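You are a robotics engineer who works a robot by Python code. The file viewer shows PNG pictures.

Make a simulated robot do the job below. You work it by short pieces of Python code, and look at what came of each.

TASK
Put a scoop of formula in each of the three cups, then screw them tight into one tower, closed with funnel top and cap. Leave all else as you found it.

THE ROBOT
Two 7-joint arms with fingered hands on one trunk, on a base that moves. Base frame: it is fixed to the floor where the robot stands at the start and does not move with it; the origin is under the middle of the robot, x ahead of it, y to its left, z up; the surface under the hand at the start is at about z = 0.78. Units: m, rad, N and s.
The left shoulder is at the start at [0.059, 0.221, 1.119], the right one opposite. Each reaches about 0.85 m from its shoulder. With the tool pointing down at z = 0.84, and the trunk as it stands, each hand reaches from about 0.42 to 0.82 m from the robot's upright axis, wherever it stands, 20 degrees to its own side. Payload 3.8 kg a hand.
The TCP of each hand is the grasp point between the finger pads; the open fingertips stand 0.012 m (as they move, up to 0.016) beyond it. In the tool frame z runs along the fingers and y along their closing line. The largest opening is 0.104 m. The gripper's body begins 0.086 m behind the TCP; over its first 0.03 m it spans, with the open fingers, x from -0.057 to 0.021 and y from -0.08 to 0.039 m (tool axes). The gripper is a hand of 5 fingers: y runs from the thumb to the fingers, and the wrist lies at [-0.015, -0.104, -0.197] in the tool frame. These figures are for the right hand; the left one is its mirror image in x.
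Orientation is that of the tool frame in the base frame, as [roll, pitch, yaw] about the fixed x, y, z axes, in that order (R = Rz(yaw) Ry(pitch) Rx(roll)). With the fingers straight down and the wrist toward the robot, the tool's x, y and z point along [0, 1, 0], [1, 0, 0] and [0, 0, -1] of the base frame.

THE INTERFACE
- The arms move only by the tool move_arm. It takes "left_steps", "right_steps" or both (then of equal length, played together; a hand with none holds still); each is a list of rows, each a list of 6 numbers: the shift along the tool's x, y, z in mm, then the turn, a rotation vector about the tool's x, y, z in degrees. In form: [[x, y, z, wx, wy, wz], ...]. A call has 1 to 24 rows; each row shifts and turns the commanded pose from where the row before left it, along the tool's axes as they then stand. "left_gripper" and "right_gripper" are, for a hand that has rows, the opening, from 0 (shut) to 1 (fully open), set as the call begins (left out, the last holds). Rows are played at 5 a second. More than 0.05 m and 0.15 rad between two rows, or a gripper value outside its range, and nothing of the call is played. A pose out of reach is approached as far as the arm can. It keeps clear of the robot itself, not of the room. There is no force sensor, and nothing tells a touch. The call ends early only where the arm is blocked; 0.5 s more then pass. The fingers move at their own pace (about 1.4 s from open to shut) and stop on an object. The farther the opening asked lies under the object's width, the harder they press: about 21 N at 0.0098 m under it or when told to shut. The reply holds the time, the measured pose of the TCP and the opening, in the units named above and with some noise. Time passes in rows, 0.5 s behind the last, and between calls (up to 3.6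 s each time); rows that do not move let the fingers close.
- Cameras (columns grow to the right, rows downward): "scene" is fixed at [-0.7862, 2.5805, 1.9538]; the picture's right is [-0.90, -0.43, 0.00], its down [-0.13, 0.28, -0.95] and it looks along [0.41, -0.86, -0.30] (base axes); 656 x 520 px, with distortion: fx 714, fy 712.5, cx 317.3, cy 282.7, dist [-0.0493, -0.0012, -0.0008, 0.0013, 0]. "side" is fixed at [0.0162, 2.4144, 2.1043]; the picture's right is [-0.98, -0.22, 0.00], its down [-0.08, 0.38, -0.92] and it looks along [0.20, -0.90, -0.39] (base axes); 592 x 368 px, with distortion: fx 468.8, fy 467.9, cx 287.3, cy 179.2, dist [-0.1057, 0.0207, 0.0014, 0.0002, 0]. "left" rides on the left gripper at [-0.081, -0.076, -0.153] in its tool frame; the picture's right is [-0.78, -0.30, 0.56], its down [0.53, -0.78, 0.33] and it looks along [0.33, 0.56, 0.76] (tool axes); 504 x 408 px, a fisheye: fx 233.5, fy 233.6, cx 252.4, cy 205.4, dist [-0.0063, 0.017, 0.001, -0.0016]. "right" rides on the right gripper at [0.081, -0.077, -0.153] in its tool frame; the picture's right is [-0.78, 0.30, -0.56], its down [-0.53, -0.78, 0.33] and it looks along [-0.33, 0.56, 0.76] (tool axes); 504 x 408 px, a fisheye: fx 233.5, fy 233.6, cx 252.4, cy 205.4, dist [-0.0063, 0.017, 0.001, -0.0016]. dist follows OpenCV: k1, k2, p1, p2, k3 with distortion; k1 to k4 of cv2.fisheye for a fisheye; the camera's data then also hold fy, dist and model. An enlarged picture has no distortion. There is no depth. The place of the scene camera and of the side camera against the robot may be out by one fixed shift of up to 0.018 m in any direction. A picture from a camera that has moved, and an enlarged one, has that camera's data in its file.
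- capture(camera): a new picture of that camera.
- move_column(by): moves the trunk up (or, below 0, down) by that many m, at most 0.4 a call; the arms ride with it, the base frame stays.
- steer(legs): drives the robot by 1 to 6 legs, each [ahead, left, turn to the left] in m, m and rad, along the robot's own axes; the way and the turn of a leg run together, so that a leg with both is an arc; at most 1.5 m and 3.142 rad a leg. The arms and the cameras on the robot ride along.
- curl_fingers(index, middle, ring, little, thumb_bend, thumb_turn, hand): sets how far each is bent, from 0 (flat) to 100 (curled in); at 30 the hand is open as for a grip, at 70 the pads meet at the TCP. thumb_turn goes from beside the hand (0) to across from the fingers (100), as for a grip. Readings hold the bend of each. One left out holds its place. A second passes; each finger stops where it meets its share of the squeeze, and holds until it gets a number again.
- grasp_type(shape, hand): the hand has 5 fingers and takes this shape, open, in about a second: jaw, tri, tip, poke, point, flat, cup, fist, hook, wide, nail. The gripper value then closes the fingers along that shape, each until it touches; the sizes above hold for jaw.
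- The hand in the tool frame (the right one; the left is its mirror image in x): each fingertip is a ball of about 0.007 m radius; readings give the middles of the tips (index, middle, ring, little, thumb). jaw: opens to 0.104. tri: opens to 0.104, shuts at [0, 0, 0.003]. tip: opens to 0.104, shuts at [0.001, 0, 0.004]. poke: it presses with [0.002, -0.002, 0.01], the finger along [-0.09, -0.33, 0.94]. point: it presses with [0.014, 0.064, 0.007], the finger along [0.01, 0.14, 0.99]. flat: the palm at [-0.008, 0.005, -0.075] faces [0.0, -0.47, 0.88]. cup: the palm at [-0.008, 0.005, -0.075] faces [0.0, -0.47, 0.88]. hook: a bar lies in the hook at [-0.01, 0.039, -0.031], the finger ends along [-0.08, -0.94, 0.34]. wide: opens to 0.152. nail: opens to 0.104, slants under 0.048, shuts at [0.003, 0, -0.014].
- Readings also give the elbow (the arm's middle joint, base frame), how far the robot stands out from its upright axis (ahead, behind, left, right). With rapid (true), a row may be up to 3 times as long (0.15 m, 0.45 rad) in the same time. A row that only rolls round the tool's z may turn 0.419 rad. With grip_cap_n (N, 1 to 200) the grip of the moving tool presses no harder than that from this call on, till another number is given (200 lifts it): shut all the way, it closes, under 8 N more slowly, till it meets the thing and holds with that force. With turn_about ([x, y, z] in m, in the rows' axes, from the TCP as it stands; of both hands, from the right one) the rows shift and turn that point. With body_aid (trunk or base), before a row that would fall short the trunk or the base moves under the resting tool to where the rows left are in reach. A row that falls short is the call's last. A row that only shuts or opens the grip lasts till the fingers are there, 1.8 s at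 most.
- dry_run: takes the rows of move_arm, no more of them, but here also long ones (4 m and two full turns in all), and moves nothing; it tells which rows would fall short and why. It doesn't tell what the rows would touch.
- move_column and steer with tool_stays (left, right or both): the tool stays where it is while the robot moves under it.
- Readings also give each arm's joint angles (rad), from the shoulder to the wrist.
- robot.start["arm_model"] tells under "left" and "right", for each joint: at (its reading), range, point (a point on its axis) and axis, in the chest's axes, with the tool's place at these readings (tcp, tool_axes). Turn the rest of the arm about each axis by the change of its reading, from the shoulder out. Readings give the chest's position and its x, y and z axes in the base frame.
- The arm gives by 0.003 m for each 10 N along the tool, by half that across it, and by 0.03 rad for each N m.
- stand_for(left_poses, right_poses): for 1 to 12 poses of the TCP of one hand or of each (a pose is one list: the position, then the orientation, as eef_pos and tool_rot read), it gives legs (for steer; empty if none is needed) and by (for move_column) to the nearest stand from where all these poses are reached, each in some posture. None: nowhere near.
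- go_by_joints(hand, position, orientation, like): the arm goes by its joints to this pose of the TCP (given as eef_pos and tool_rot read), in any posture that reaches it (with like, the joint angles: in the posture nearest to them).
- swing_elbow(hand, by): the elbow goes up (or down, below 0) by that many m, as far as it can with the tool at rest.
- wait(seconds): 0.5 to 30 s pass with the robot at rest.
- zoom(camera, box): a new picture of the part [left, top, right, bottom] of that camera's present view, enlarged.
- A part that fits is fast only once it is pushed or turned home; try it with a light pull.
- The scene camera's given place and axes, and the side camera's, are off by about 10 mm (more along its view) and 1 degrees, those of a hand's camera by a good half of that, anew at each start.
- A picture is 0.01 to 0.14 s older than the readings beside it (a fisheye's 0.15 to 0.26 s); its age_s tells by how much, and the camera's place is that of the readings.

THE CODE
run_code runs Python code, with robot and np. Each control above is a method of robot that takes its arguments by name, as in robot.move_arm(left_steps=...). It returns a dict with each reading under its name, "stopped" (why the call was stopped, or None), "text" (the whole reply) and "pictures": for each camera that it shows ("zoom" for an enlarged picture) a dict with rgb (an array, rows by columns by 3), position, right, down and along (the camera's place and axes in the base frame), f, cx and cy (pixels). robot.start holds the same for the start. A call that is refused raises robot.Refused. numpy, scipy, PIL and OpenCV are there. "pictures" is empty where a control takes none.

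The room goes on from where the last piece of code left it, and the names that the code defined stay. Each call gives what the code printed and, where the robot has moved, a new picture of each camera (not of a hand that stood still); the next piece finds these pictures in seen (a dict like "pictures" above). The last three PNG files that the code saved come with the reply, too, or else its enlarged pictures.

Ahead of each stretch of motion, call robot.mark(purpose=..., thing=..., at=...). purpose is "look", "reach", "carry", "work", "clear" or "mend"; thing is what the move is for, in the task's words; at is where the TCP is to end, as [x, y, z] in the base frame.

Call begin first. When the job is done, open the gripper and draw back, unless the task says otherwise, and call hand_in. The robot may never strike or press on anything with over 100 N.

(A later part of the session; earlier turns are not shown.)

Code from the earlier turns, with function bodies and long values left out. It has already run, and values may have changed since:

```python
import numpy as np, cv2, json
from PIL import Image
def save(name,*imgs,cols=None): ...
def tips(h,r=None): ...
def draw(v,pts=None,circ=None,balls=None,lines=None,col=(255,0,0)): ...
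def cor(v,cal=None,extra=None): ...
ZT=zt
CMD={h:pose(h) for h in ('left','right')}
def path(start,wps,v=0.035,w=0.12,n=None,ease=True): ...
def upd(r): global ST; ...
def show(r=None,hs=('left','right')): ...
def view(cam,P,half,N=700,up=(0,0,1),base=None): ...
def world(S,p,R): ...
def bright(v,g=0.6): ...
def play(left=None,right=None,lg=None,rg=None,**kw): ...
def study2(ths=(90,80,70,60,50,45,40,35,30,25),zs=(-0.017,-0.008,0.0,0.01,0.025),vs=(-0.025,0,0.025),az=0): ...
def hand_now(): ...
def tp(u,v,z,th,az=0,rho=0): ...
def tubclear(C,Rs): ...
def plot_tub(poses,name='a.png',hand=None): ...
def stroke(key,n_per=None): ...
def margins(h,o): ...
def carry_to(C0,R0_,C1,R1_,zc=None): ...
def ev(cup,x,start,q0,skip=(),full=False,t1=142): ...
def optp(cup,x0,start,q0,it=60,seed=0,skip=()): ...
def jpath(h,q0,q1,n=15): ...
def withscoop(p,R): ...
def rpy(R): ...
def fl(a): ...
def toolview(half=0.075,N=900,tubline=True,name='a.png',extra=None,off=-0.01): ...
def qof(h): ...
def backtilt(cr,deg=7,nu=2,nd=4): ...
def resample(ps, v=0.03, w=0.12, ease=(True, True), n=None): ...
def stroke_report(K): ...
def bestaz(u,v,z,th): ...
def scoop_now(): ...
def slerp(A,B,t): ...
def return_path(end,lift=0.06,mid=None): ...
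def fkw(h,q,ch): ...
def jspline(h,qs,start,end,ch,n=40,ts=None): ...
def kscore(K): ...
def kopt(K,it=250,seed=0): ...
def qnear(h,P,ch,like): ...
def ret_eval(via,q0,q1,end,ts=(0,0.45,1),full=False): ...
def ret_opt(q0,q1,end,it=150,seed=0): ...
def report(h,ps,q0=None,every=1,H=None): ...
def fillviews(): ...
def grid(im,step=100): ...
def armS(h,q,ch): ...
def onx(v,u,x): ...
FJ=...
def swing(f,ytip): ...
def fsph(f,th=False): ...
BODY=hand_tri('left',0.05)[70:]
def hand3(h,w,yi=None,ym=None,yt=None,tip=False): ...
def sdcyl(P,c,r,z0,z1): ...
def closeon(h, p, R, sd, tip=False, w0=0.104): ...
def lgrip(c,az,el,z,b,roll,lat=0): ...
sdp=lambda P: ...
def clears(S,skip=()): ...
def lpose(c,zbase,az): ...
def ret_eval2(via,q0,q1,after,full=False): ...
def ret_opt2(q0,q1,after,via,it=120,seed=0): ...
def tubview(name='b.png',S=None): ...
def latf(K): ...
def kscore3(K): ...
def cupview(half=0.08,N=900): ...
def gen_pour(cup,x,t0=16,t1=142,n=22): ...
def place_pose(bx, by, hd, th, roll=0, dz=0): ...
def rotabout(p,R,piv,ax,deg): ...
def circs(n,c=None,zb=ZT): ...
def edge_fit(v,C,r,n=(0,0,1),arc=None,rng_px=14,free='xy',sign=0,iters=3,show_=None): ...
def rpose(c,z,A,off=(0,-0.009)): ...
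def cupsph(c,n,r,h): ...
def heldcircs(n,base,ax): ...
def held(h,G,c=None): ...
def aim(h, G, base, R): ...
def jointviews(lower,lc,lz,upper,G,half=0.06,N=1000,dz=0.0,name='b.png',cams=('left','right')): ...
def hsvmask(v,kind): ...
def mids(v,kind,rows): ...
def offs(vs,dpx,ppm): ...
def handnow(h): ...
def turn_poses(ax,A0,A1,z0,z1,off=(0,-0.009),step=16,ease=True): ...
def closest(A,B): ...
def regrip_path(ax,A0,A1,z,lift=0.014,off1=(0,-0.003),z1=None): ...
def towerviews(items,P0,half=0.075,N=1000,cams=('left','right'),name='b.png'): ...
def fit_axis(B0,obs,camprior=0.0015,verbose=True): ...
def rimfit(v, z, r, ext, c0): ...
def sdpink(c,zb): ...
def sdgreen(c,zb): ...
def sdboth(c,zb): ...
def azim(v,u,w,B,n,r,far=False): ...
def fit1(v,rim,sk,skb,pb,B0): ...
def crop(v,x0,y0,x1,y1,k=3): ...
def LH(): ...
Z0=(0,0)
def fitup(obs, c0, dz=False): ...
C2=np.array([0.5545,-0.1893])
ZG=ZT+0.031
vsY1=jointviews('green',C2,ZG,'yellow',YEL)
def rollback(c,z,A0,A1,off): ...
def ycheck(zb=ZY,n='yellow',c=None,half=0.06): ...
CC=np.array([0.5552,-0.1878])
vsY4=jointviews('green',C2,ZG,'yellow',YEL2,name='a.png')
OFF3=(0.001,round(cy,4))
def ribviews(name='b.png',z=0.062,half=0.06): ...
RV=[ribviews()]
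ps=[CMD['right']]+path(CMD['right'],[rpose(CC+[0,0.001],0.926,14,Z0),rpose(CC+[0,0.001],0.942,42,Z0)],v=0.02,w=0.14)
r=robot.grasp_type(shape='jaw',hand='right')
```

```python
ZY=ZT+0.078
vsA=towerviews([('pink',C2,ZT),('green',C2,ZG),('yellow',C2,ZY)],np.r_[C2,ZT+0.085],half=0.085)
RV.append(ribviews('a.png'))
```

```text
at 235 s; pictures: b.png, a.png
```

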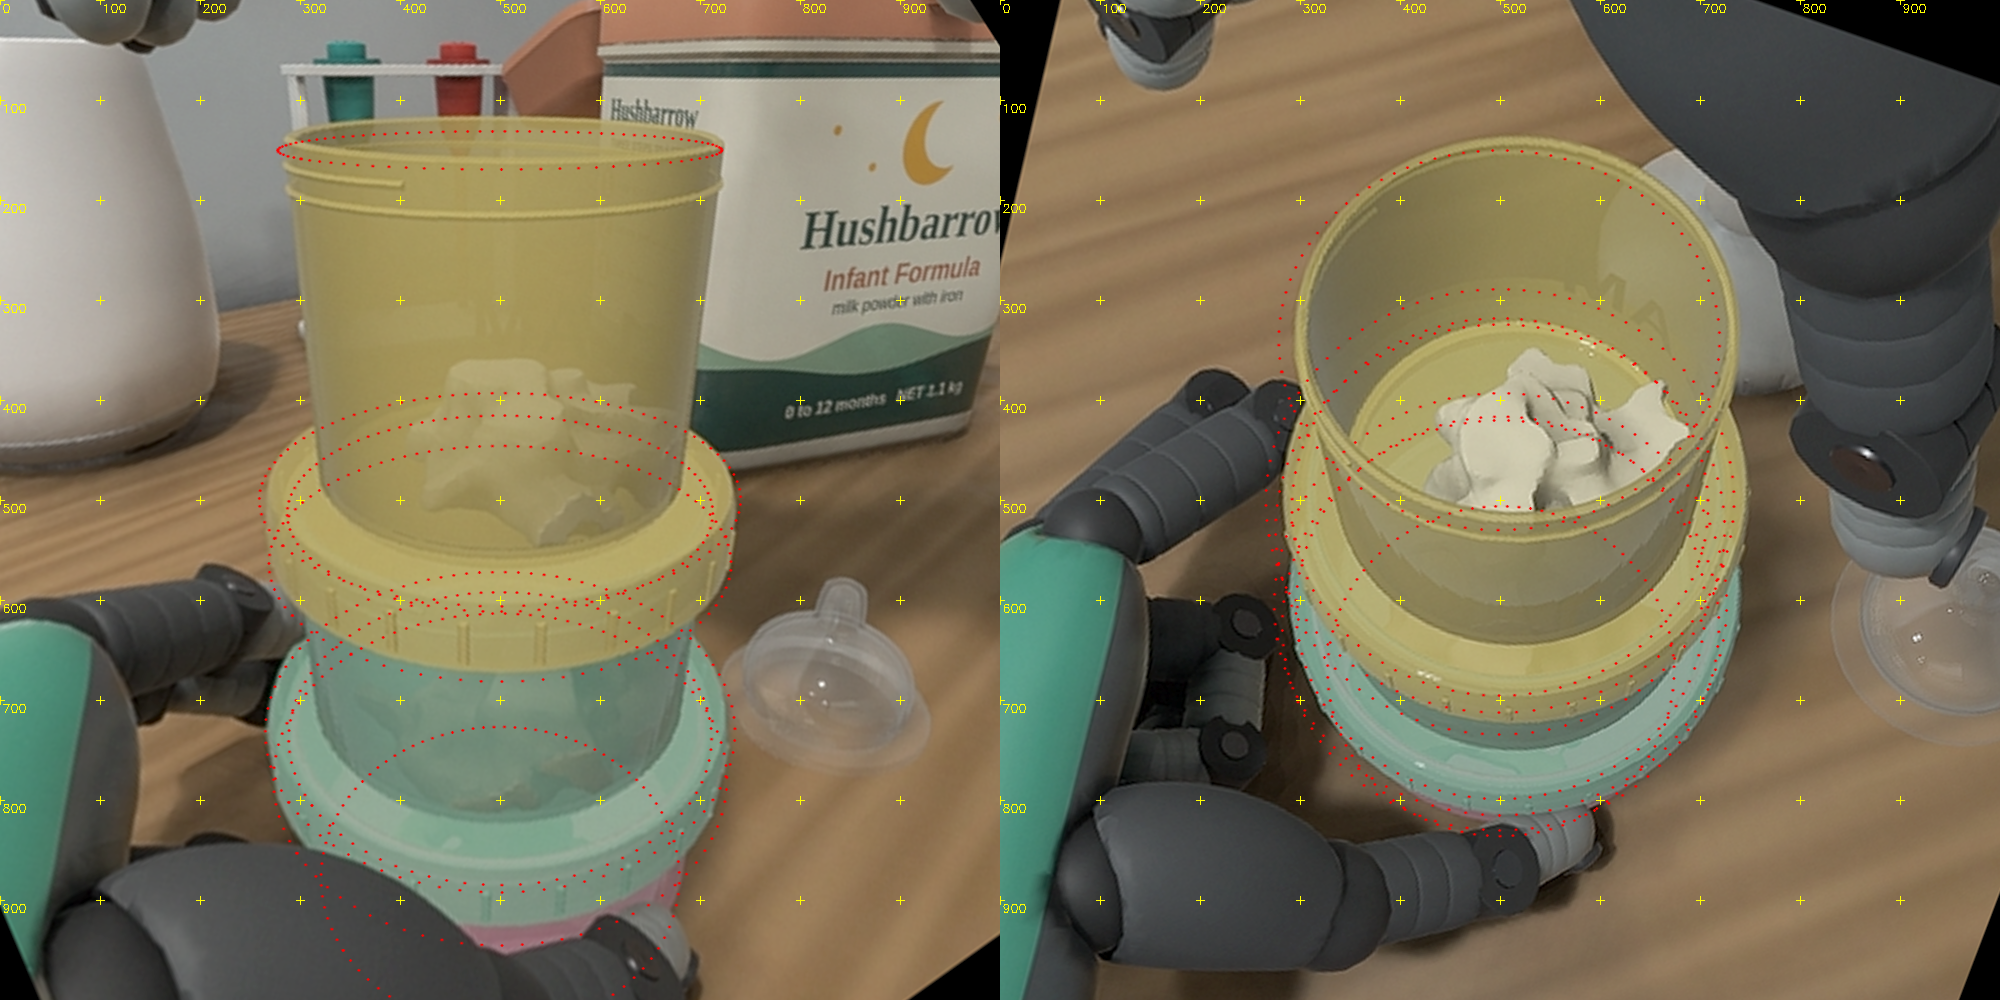

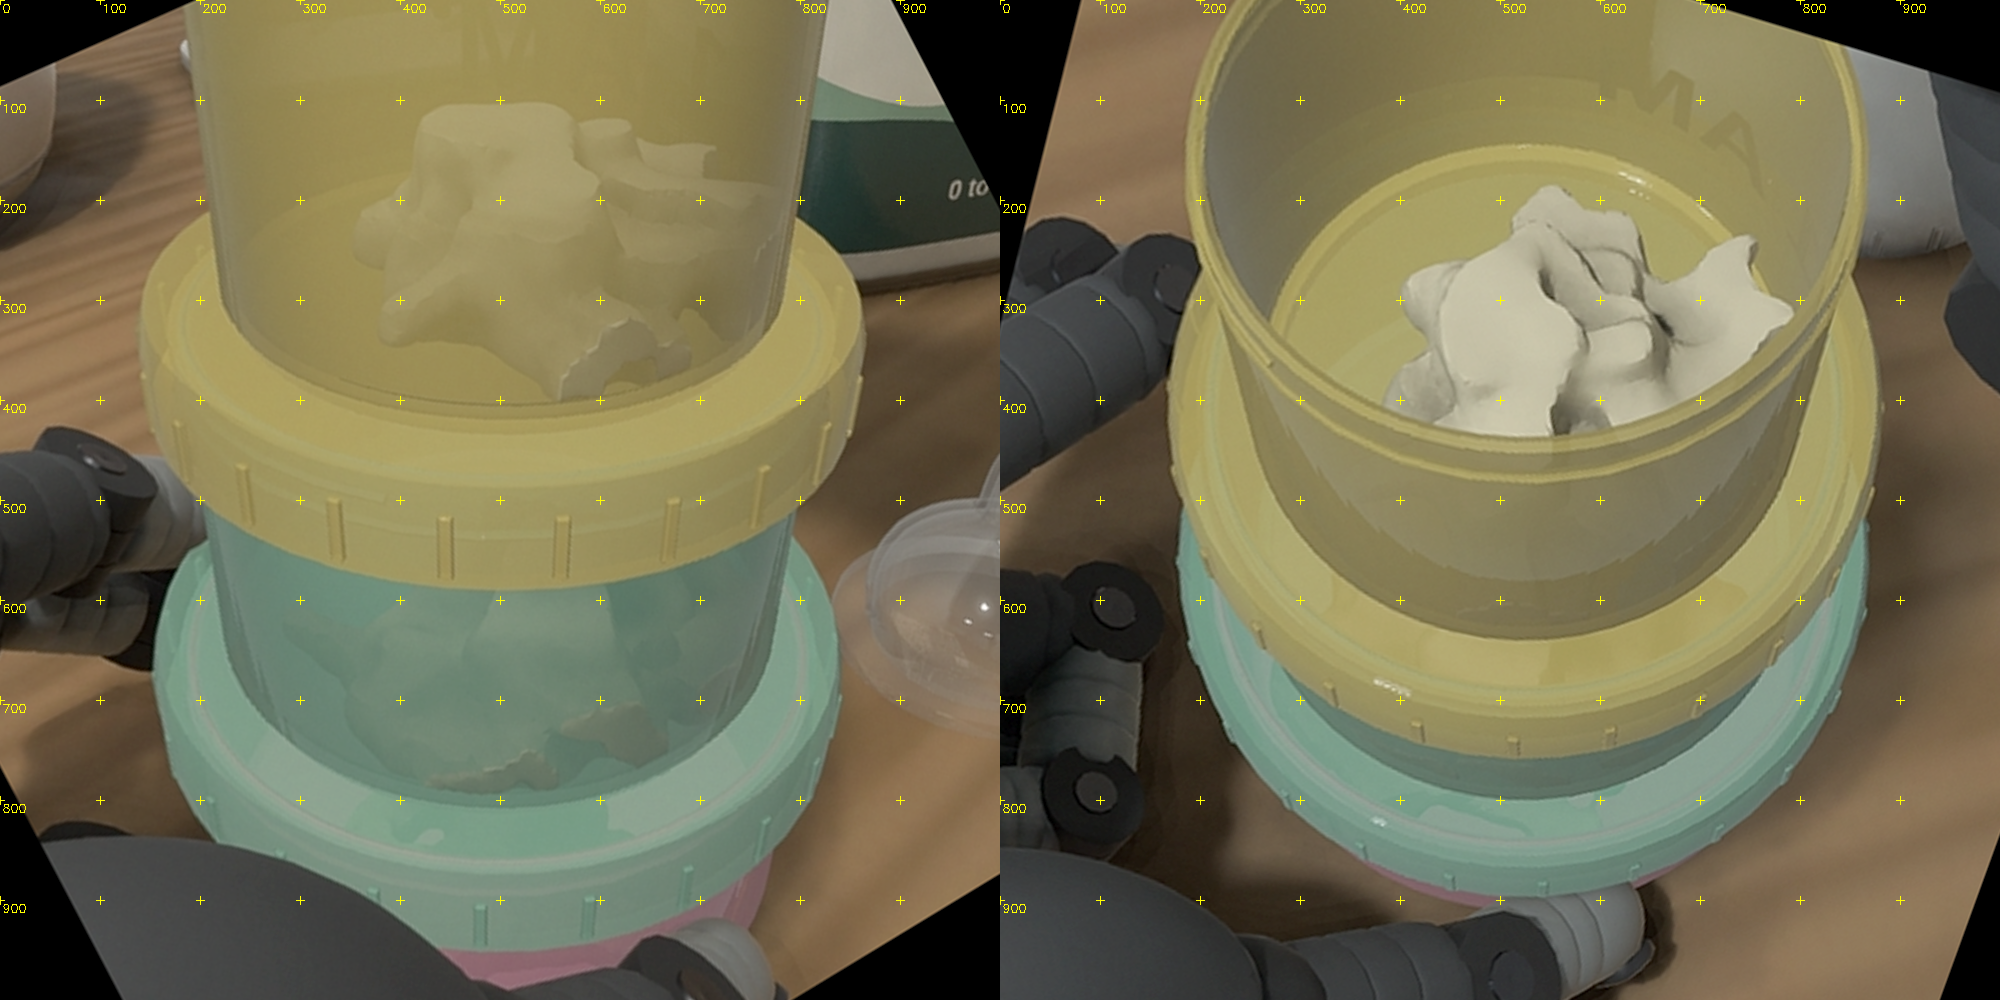

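```python
ZY=ZT+0.0797; OFFJ=(-0.003,-0.001); CC=np.array([0.5548,-0.1882])
def jaw3(w):
    y=w/2+0.007; sh=lambda f,dx: np.array(f)+[dx,0,0]
    S=np.r_[np.array(fsph(swing(sh(FJ['ix'],0.003),y))+fsph(swing(sh(FJ['mid'],0.003),y))+fsph(swing(sh(FJ['mid'],0.020)-[0,0,0.004],y))+fsph(swing(sh(FJ['mid'],0.035)-[0,0.003,0.02],y))+fsph(swing(FJ['th'],-y-0.001),True)),BODY]
    S[:,0]*=-1; return S
L=LH(); sy=lambda P: np.minimum(sdcyl(P,C2,0.031,ZY,ZY+0.0626),sdcyl(P,C2,0.039,ZY,ZY+0.012))
for A in (42,25,10,-5):
    W=world(jaw3(0.085),*rpose(C2,0.887,A,OFFJ)); W2=world(jaw3(0.056),*rpose(C2,0.88,A,OFFJ)); print(A,closest(W,L),closest(W2,L),round((sy(W[:,:3])-W[:,3]).min()*1e3,1),clears(W))
ps=path(CMD['right'],[rpose(CC,0.8865,42,OFFJ)],v=0.02)
r=play(right=ps,rg=0.82); show(r,('right',)); print(r['right_fingertips'])
def shviews(name='b.png'):
    T=tips('right'); vs=[view(c,np.r_[C2,ZT+0.085],0.07,N=1000) for c in ('left','right')]
    save(name,*[grid(draw(cor(bright(v,0.8)),circ=circs('yellow',C2,ZY),balls=[(t,0.007) for t in T])) for v in vs]); return vs
vs=shviews()
```

```text
42 (23, 13, 3) (20, 13, 3) 9.7 [('teat1', 73), ('funnel', 95), ('table', 97)]
25 (30, 13, 6) (25, 13, 4) 9.7 [('teat1', 82), ('funnel', 84), ('table', 97)]
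10 (36, 13, 6) (29, 13, 6) 9.7 [('funnel', 76), ('teat1', 92), ('table', 97)]
-5 (44, 13, 7) (35, 13, 7) 9.7 [('funnel', 72), ('teat1', 82), ('table', 97)]
t 238.2 stopped None chest [0.0964, -0.2096, 1.2301]
right [ 0.5525 -0.1879  0.8879] err mm [-1.  -2.6  1.4] deg [-0.2 -0.3 -0.2] w 0.0853 bend [37.0, 37.0, 37.0, 39.0, 38.0, 99.0] q [1.318, 0.585, -1.651, 1.885, 0.796, -0.906, 0.768] elbow [0.3756, -0.5733, 1.1455]
[[0.006, 0.0504, 0.0039], [-0.0118, 0.0499, 0.0039], [-0.0281, 0.0496, -0.0002], [-0.0425, 0.0488, -0.0157], [0.0002, -0.0501, 0.0028]]
at 238 s; pictures: scene, right, side, b.png
```

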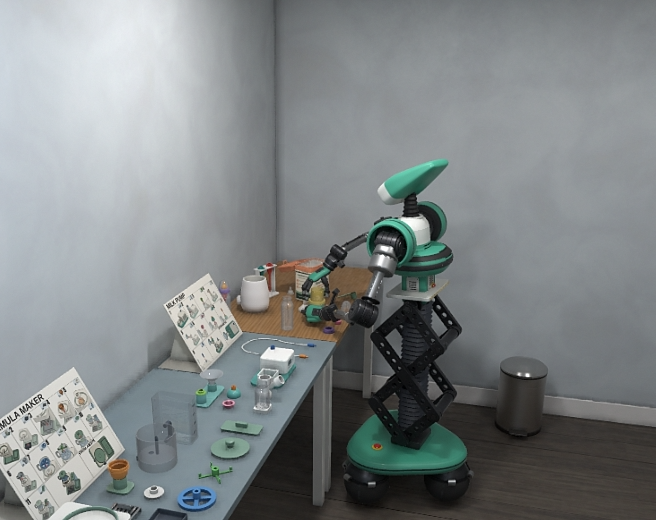

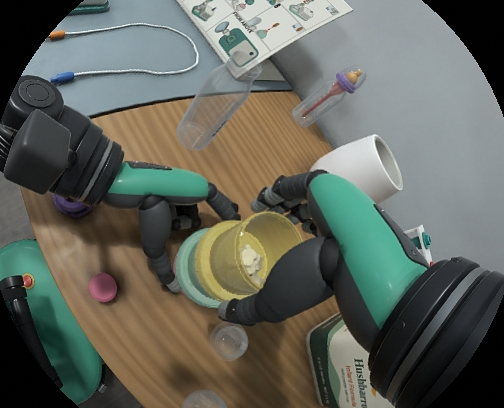

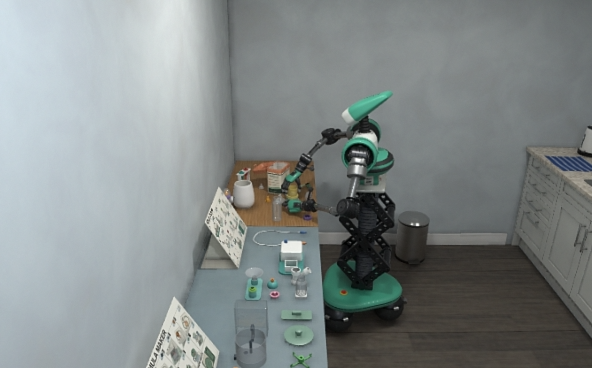

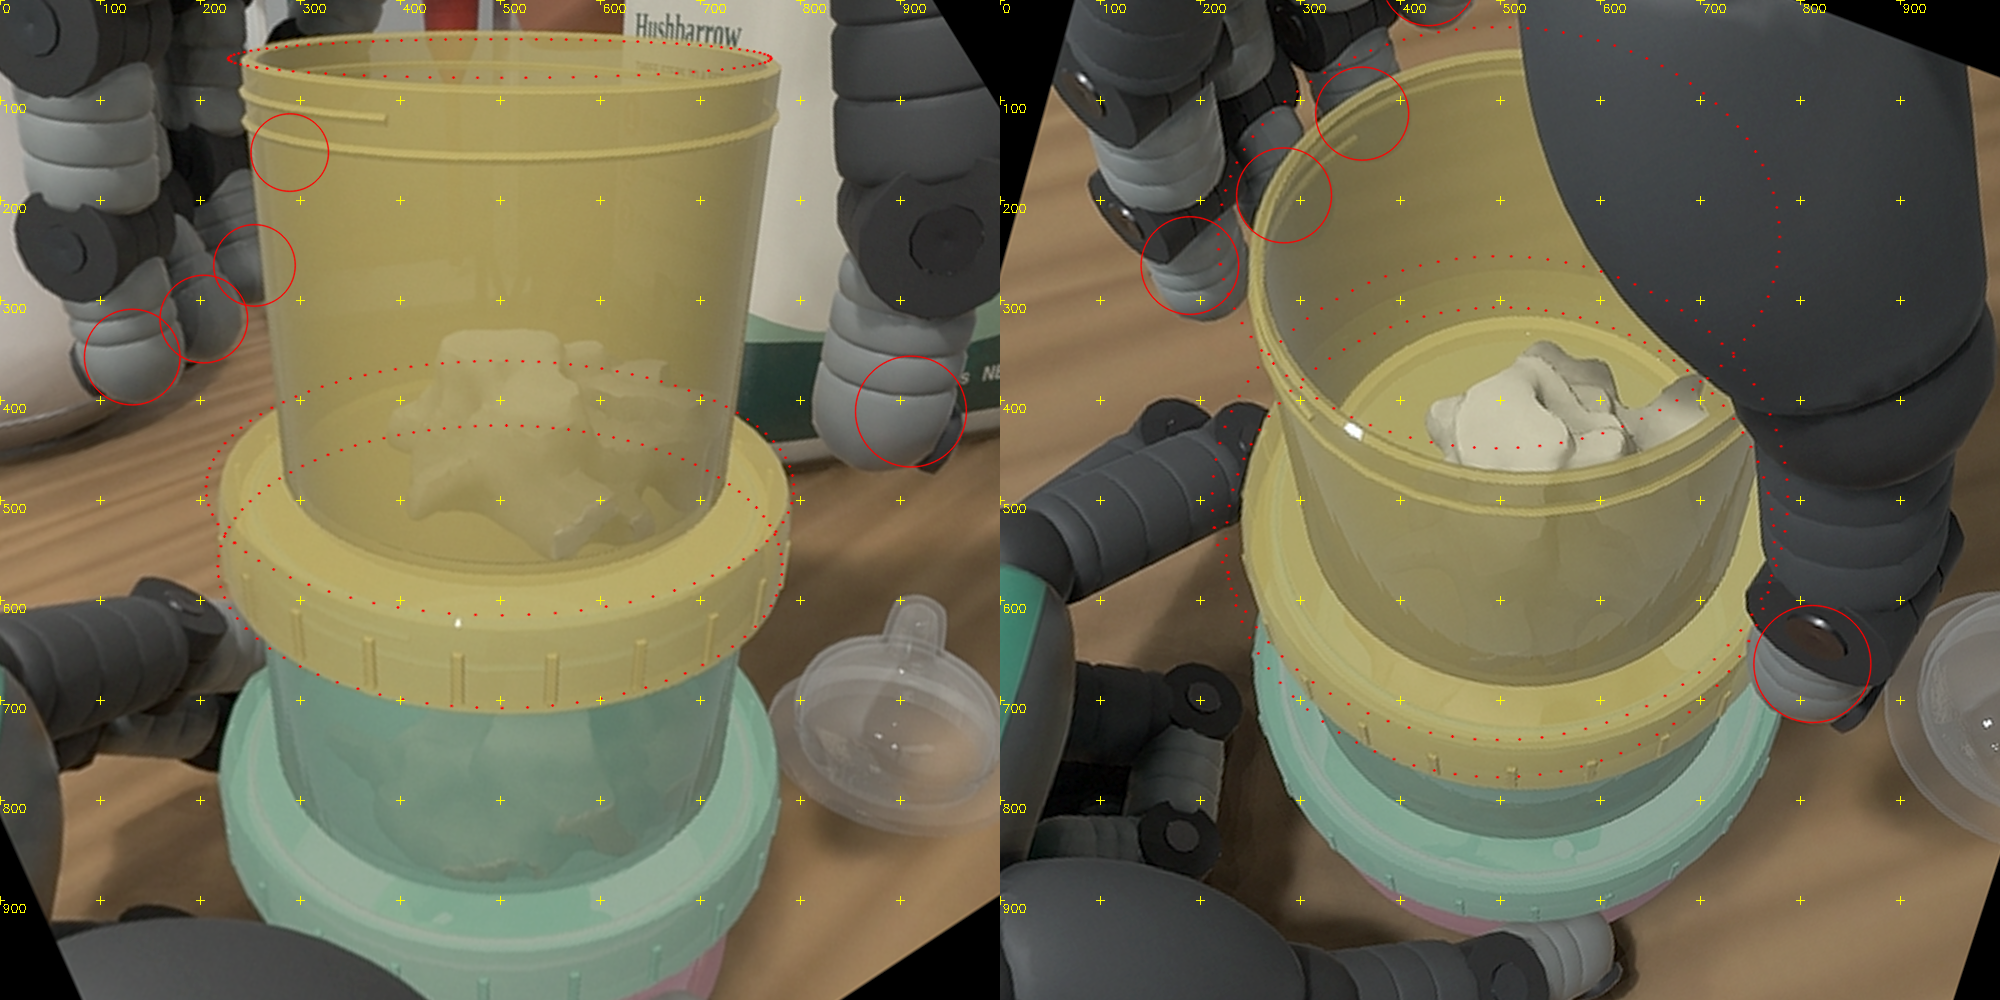

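```python
robot.mark(purpose='work',thing='tighten the yellow cup on the green cup',at=[0.553,-0.188,0.881])
p,R=CMD['right']; p=p+R@np.array([0,-0.0015,0])
r=play(right=[(p,R)]); r=play(right=[(p,R)],rg=0.42); print(r['right_fingertips'],r['right_width']); show(r,('right',))
r=play(right=[(p-[0,0,d],R) for d in (0.004,0.008,0.011,0.013)]); print(r['right_fingertips'],r['right_width']); show(r)
vs=shviews(); RV.append(ribviews('a.png'))
```

```text
[[0.0073, 0.0323, 0.0042], [-0.0106, 0.0342, 0.0036], [-0.0281, 0.026, -0.0006], [-0.0428, 0.0282, -0.0123], [0.0005, -0.0342, 0.0022]] 0.0503
t 240.2 stopped None chest [0.0964, -0.2095, 1.2301]
right [ 0.5513 -0.1882  0.8885] err mm [-1.1 -1.9  2. ] deg [-0.2 -0.3 -0.2] w 0.0503 bend [51.0, 50.0, 55.0, 56.0, 52.0, 100.0] q [1.318, 0.586, -1.649, 1.89, 0.792, -0.908, 0.771] elbow [0.3756, -0.5733, 1.1455]
[[0.0059, 0.0311, 0.0039], [-0.0104, 0.0329, 0.0048], [-0.0281, 0.0244, 0.0005], [-0.0426, 0.0272, -0.0109], [-0.0007, -0.0358, 0.0034]] 0.0508
t 241.5 stopped None chest [0.0969, -0.2097, 1.2307]
left [ 0.5502 -0.1823  0.8001] err mm [-2.  -1.4 -1.4] deg [-0.1  0.5  0.3] w 0.0811 bend [35.0, 41.0, 100.0, 100.0, 40.0, 99.0] q [0.113, 0.691, -0.829, 1.791, -0.635, -0.264, 2.3] elbow [0.1796, 0.1782, 0.9937]
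right [ 0.5537 -0.1865  0.8836] err mm [ 1.3 -0.2 10.1] deg [ 0.  -0.8 -0.2] w 0.0508 bend [51.0, 50.0, 56.0, 56.0, 52.0, 100.0] q [1.306, 0.579, -1.648, 1.878, 0.775, -0.899, 0.773] elbow [0.3741, -0.572, 1.1409]
at 242 s; pictures: scene, right, side, b.png, a.png
```

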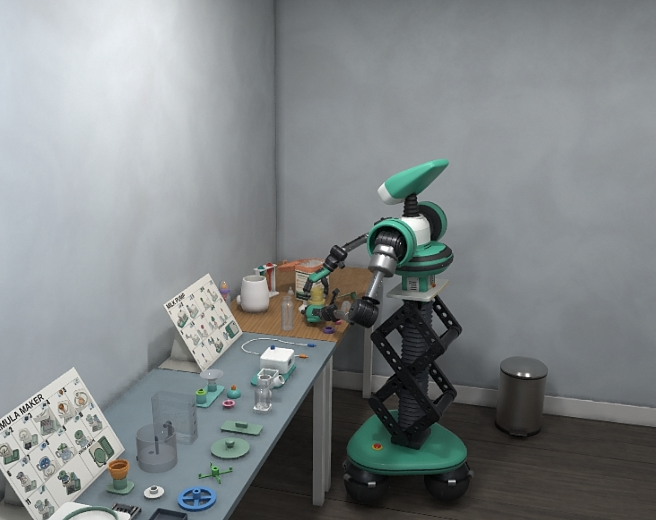

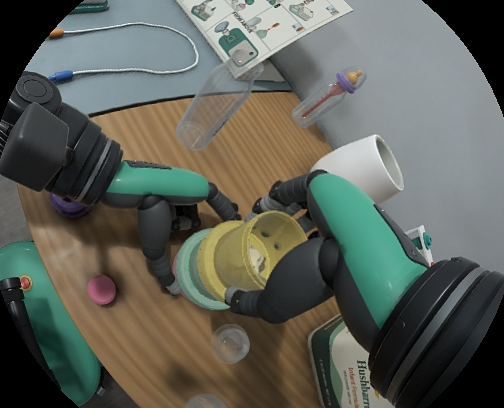

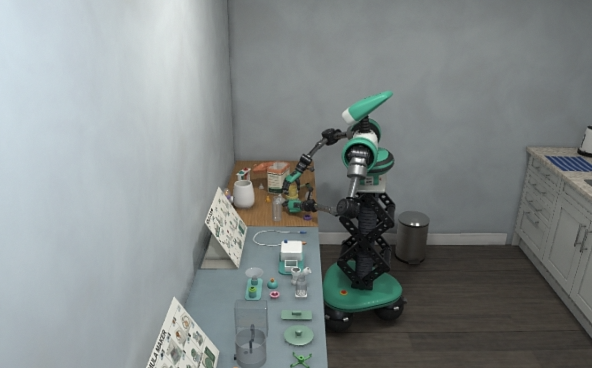

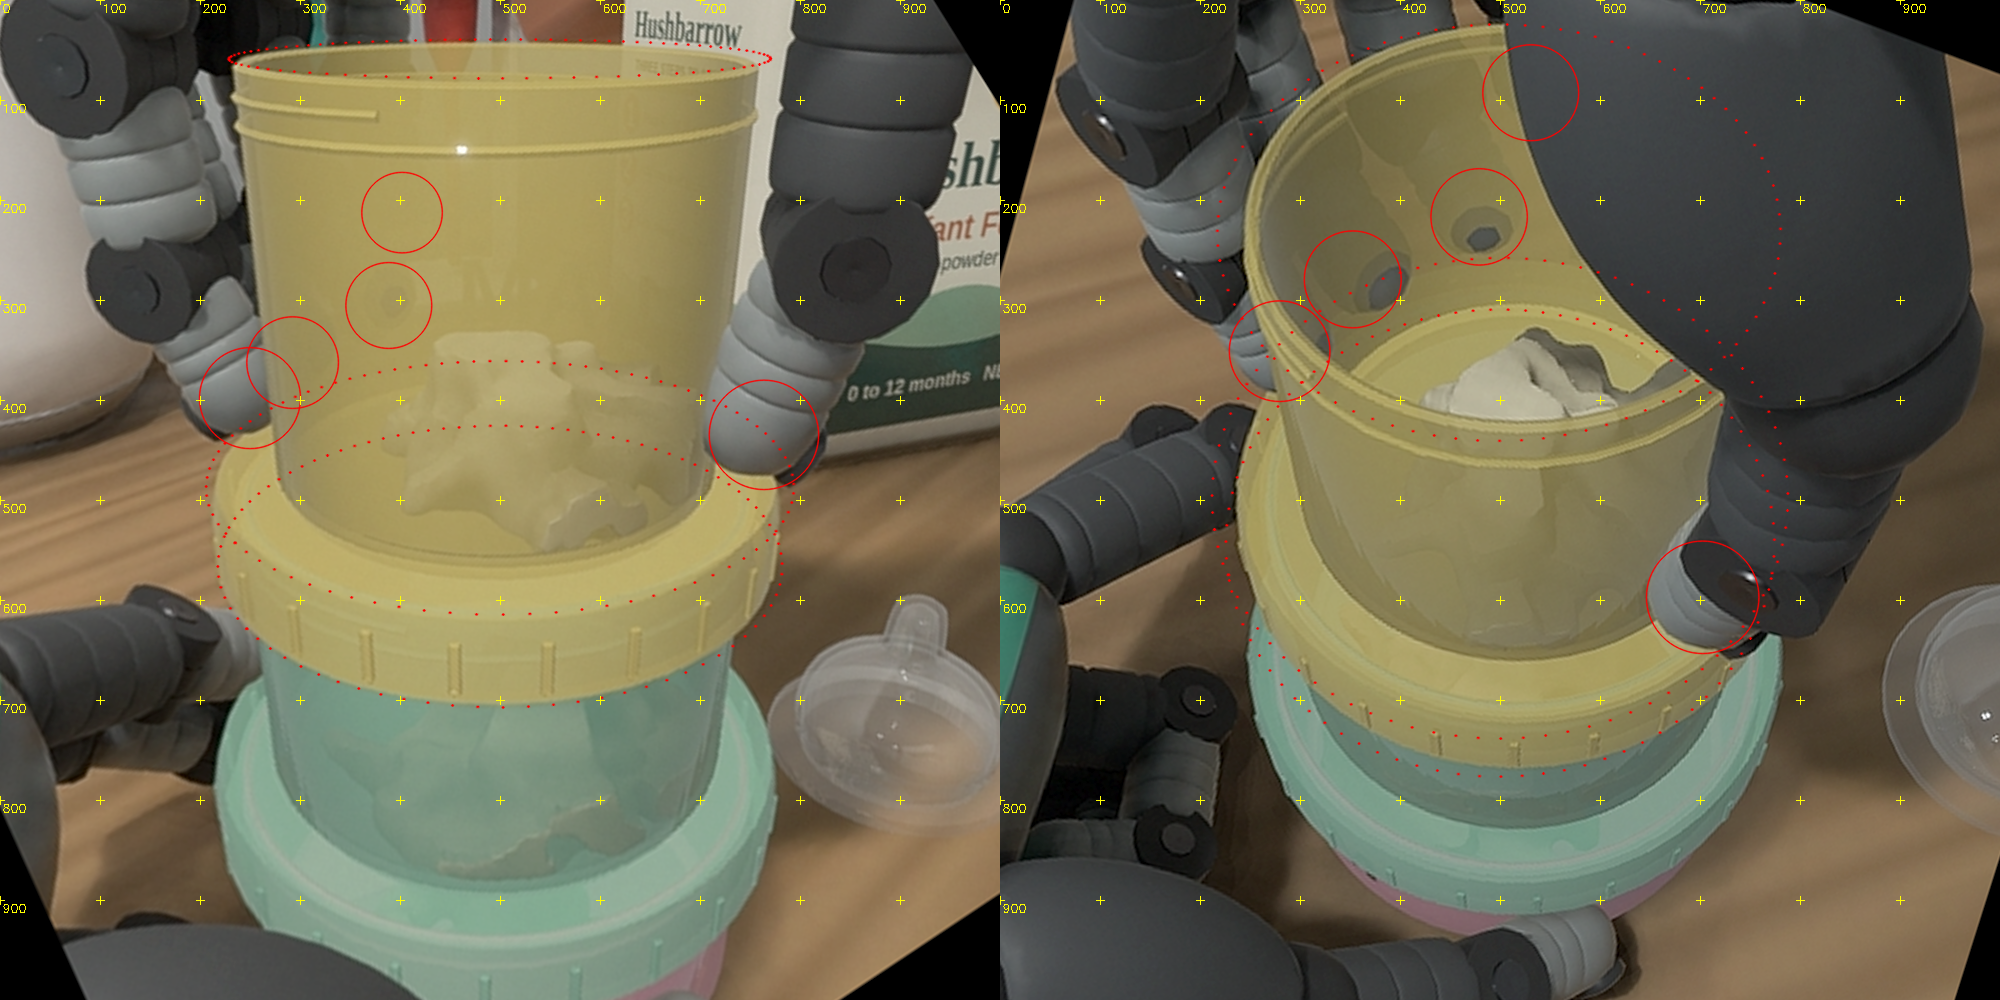

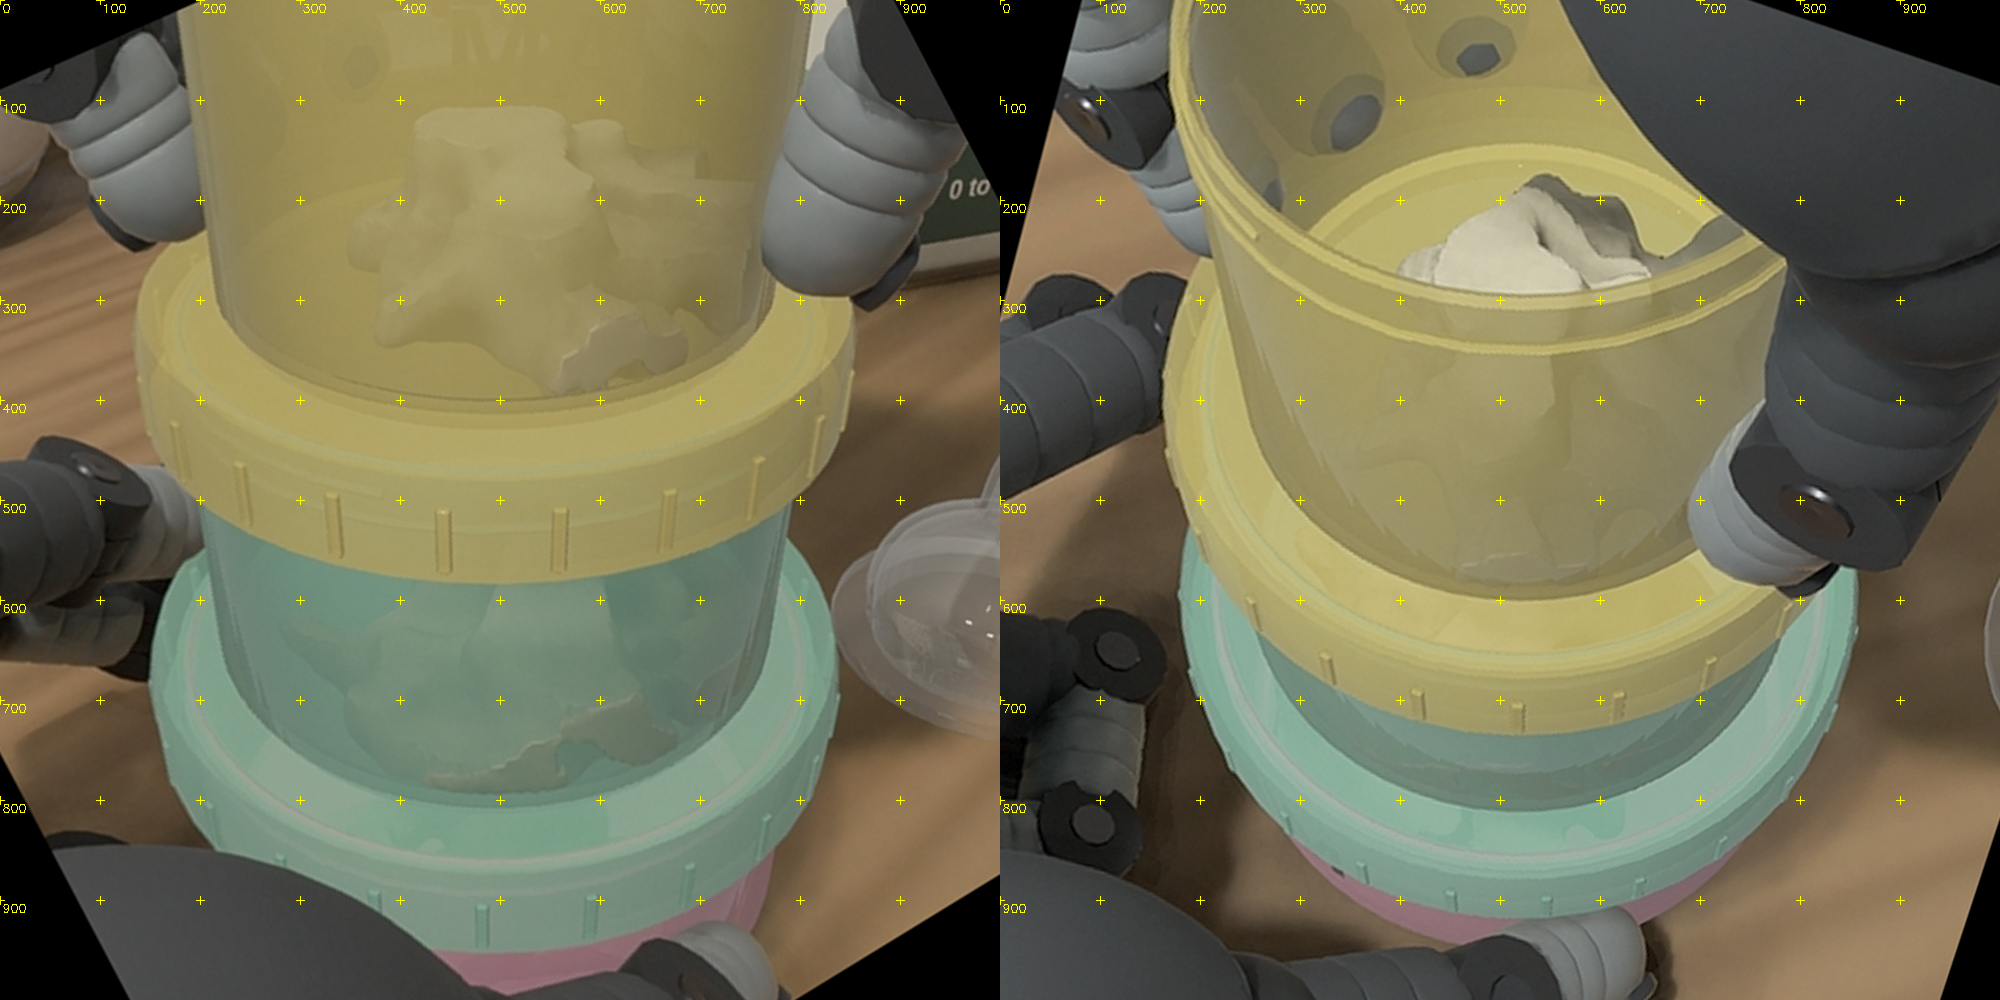

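```python
OFFJ=(-0.0055,-0.001); p,R=CMD['right']; CJ=(p+R@np.r_[OFFJ,0])[:2]; zJ=p[2]; print(CJ,zJ)
ps=turn_poses(CJ,42,24,zJ-0.002,zJ-0.0025,OFFJ,step=5)
r=play(right=ps); show(r); print(r['right_fingertips'],r['left_fingertips'])
RV.append(ribviews())
```

```text
[ 0.5554 -0.1911] 0.8734999999999999
t 243.0 stopped None chest [0.0966, -0.2095, 1.2303]
left [ 0.5504 -0.1831  0.801 ] err mm [-1.8 -2.2 -0.5] deg [-0.2  0.6 -0.1] w 0.0816 bend [35.0, 41.0, 100.0, 100.0, 40.0, 100.0] q [0.126, 0.698, -0.841, 1.792, -0.62, -0.26, 2.299] elbow [0.1802, 0.1776, 0.9931]
right [ 0.5547 -0.1843  0.8828] err mm [ 0.7  1.3 11.8] deg [ 0.5 -0.5  0.9] w 0.0494 bend [54.0, 51.0, 55.0, 57.0, 50.0, 100.0] q [1.246, 0.524, -1.611, 1.899, 0.592, -1.115, 1.119] elbow [0.3754, -0.5594, 1.1252]
[[0.008, 0.0278, 0.0032], [-0.0095, 0.0314, 0.0042], [-0.0279, 0.0269, -0.0011], [-0.0426, 0.0272, -0.0109], [-0.0093, -0.0359, 0.002]] [[-0.0094, 0.0526, 0.0049], [0.0094, 0.0442, 0.0051], [0.0258, -0.0036, -0.066], [0.0371, -0.0043, -0.0717], [0.0013, -0.0411, 0.0048]]
at 243 s; pictures: scene, right, side, b.png
```

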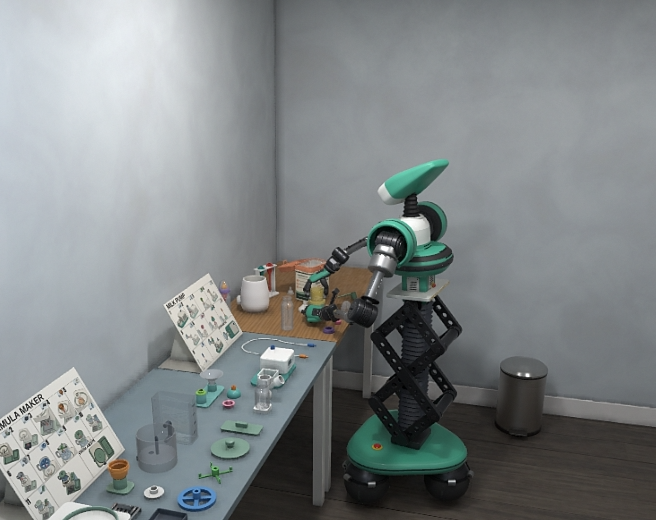

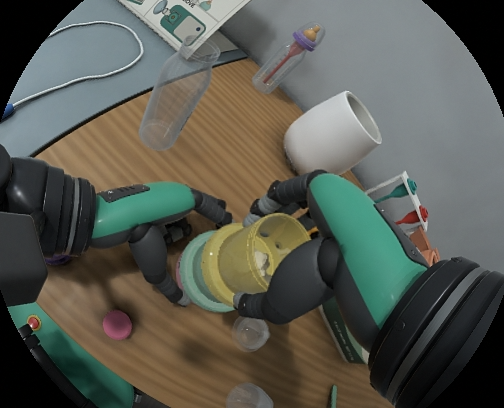

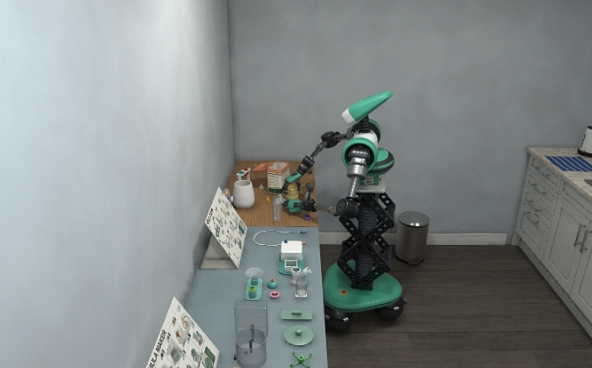

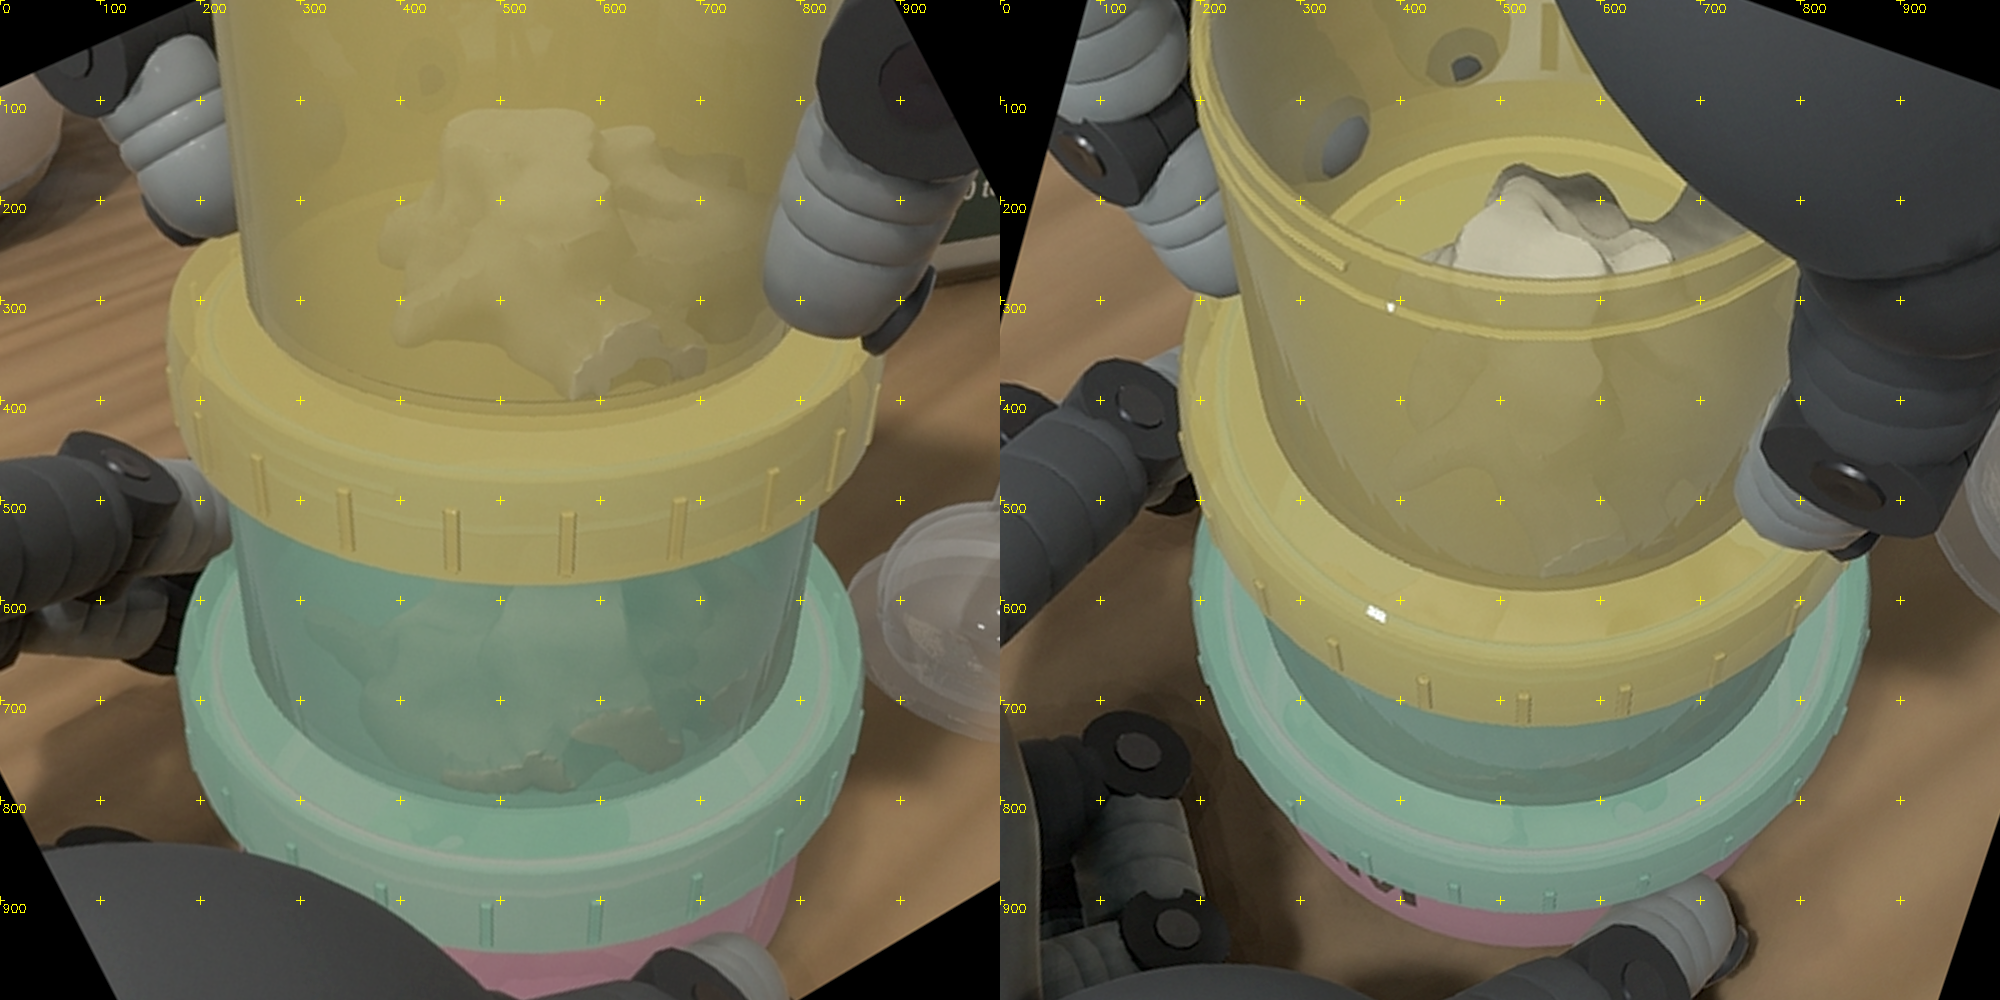

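```python
vr=view('right',np.r_[C2+[-0.03,0.012],ZT+0.03],0.03,N=900)
def fitT(v,ysk,yb,gsk,gb,pb=None):
    ob=[(v,0.0885,0.039,ysk+[None,None]),(v,0.0797,0.039,[None,None,None,yb]),(v,0.040,0.044,gsk+[None,None]),(v,0.031,0.044,[None,None,None,gb])]
    if pb: ob.append((v,0,0.0381,[None,None,None,pb]))
    return fit_axis(np.r_[C2,ZT],ob,camprior=1e-5,verbose=False)
for nm,v,a,ry,rg_ in [('415',RV[0][0],([139,877],599,[152,852],972),(516,588),(508,964)),('431',RV[1][0],([134,867],604,[147,844],973),(498,593),(497,965)),('434',RV[2][0],([138,877],613,[160,856],973),(451,602),(487,964)),
    ('free',RV[4][0],([140,866],591,[154,840],952),(446,579),(481,945)),('pressed',RV[5][0],([134,856],584,[150,839],953),(444,573),(483,946)),('twisted',RV[6][0],([167,885],585,[178,864],953),(452,573),(487,945))]:
    B_,n_=fitT(v,*a); ay,ag=azim(v,*ry,B_,n_,0.0395),azim(v,*rg_,B_,n_,0.0445); print(nm,np.round(B_,4),np.round(np.degrees(n_[:2]),1),ay,ag,'yellow-green',round(ay[0]-ag[0],1))
v=RV[6][1]; B_,n_=fitT(v,[179,None],727,[191,871],915,947); print(B_,n_)
print('green ribs',[azim(v,*q,B_,n_,0.0445) for q in [(1368-1000,868),(455,900),(550,908)]],'M',azim(v,416,906,B_,n_,0.0388))
Image.fromarray(np.hstack([crop(v,280,780,620,960,3),cv2.resize(bright(vr,0.7)['rgb'],(540,540))])).save('b.png')
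```

```text
415 [ 0.5562 -0.1902  0.7807] [-1.9  0.4] (149.0, 81.2) (148.9, 33.4) yellow-green 0.1
431 [ 0.5572 -0.1899  0.7799] [-2.1  0.4] (147.3, 81.2) (148.0, 33.5) yellow-green -0.7
434 [ 0.5567 -0.1921  0.7804] [-2.5  1.8] (140.5, 81.0) (144.7, 33.6) yellow-green -4.2
free [ 0.56   -0.1918  0.7802] [-2.9  0.8] (140.5, 81.0) (145.7, 33.2) yellow-green -5.2
pressed [ 0.5591 -0.1913  0.7799] [-1.7  0.8] (141.3, 81.0) (146.3, 33.2) yellow-green -5.0
twisted [ 0.5573 -0.1942  0.7793] [-1.3  0.7] (138.0, 80.8) (143.0, 33.2) yellow-green -5.0
[ 0.5549 -0.1935  0.781 ] [-0.008  -0.0089  0.9999]
green ribs [(128.8, 37.3), (143.2, 36.6), (158.0, 36.7)] M (132.7, 9.9)
at 243 s; pictures: b.png
```

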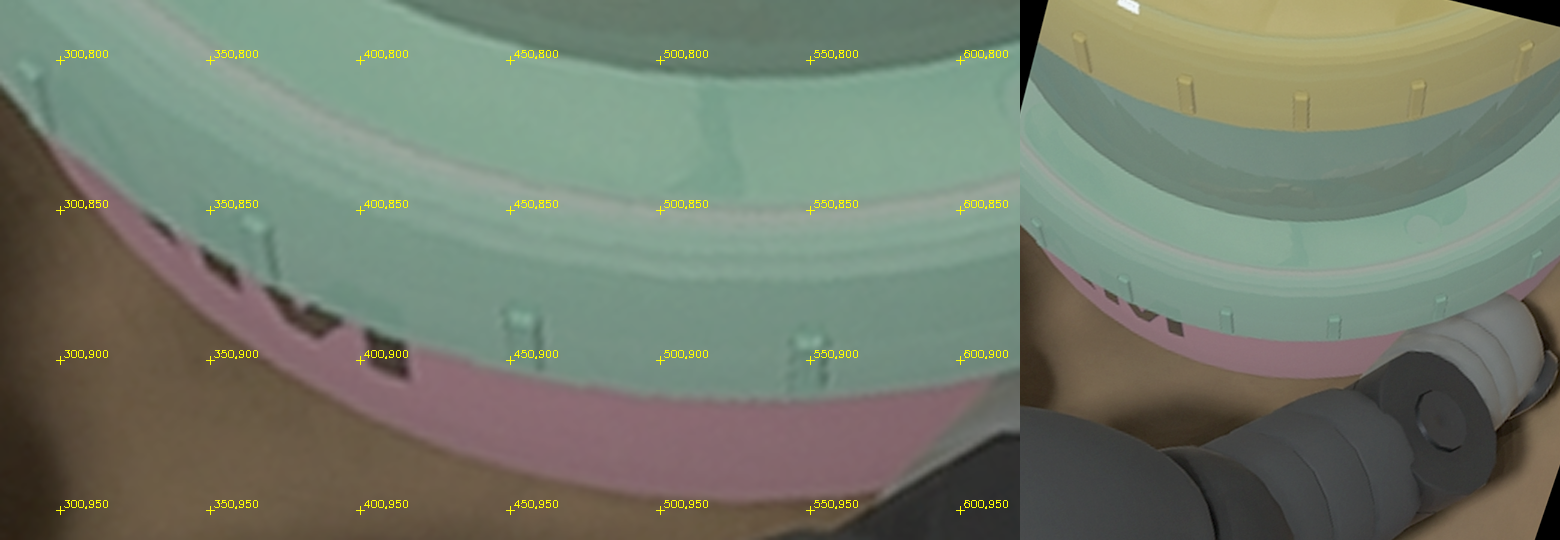

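```python
ims=[crop(RV[5][1],280,780,620,960,3),crop(vsY4[1],330,820,670,1000,3),crop(vsY1[1],330,820,670,1000,3),crop(RV[1][1],280,780,620,960,3)]
im=np.vstack([np.hstack(ims[:2]),np.hstack(ims[2:])]); Image.fromarray(im[:,:2000]).save('b.png')
```

```text
at 243 s; pictures: b.png
```

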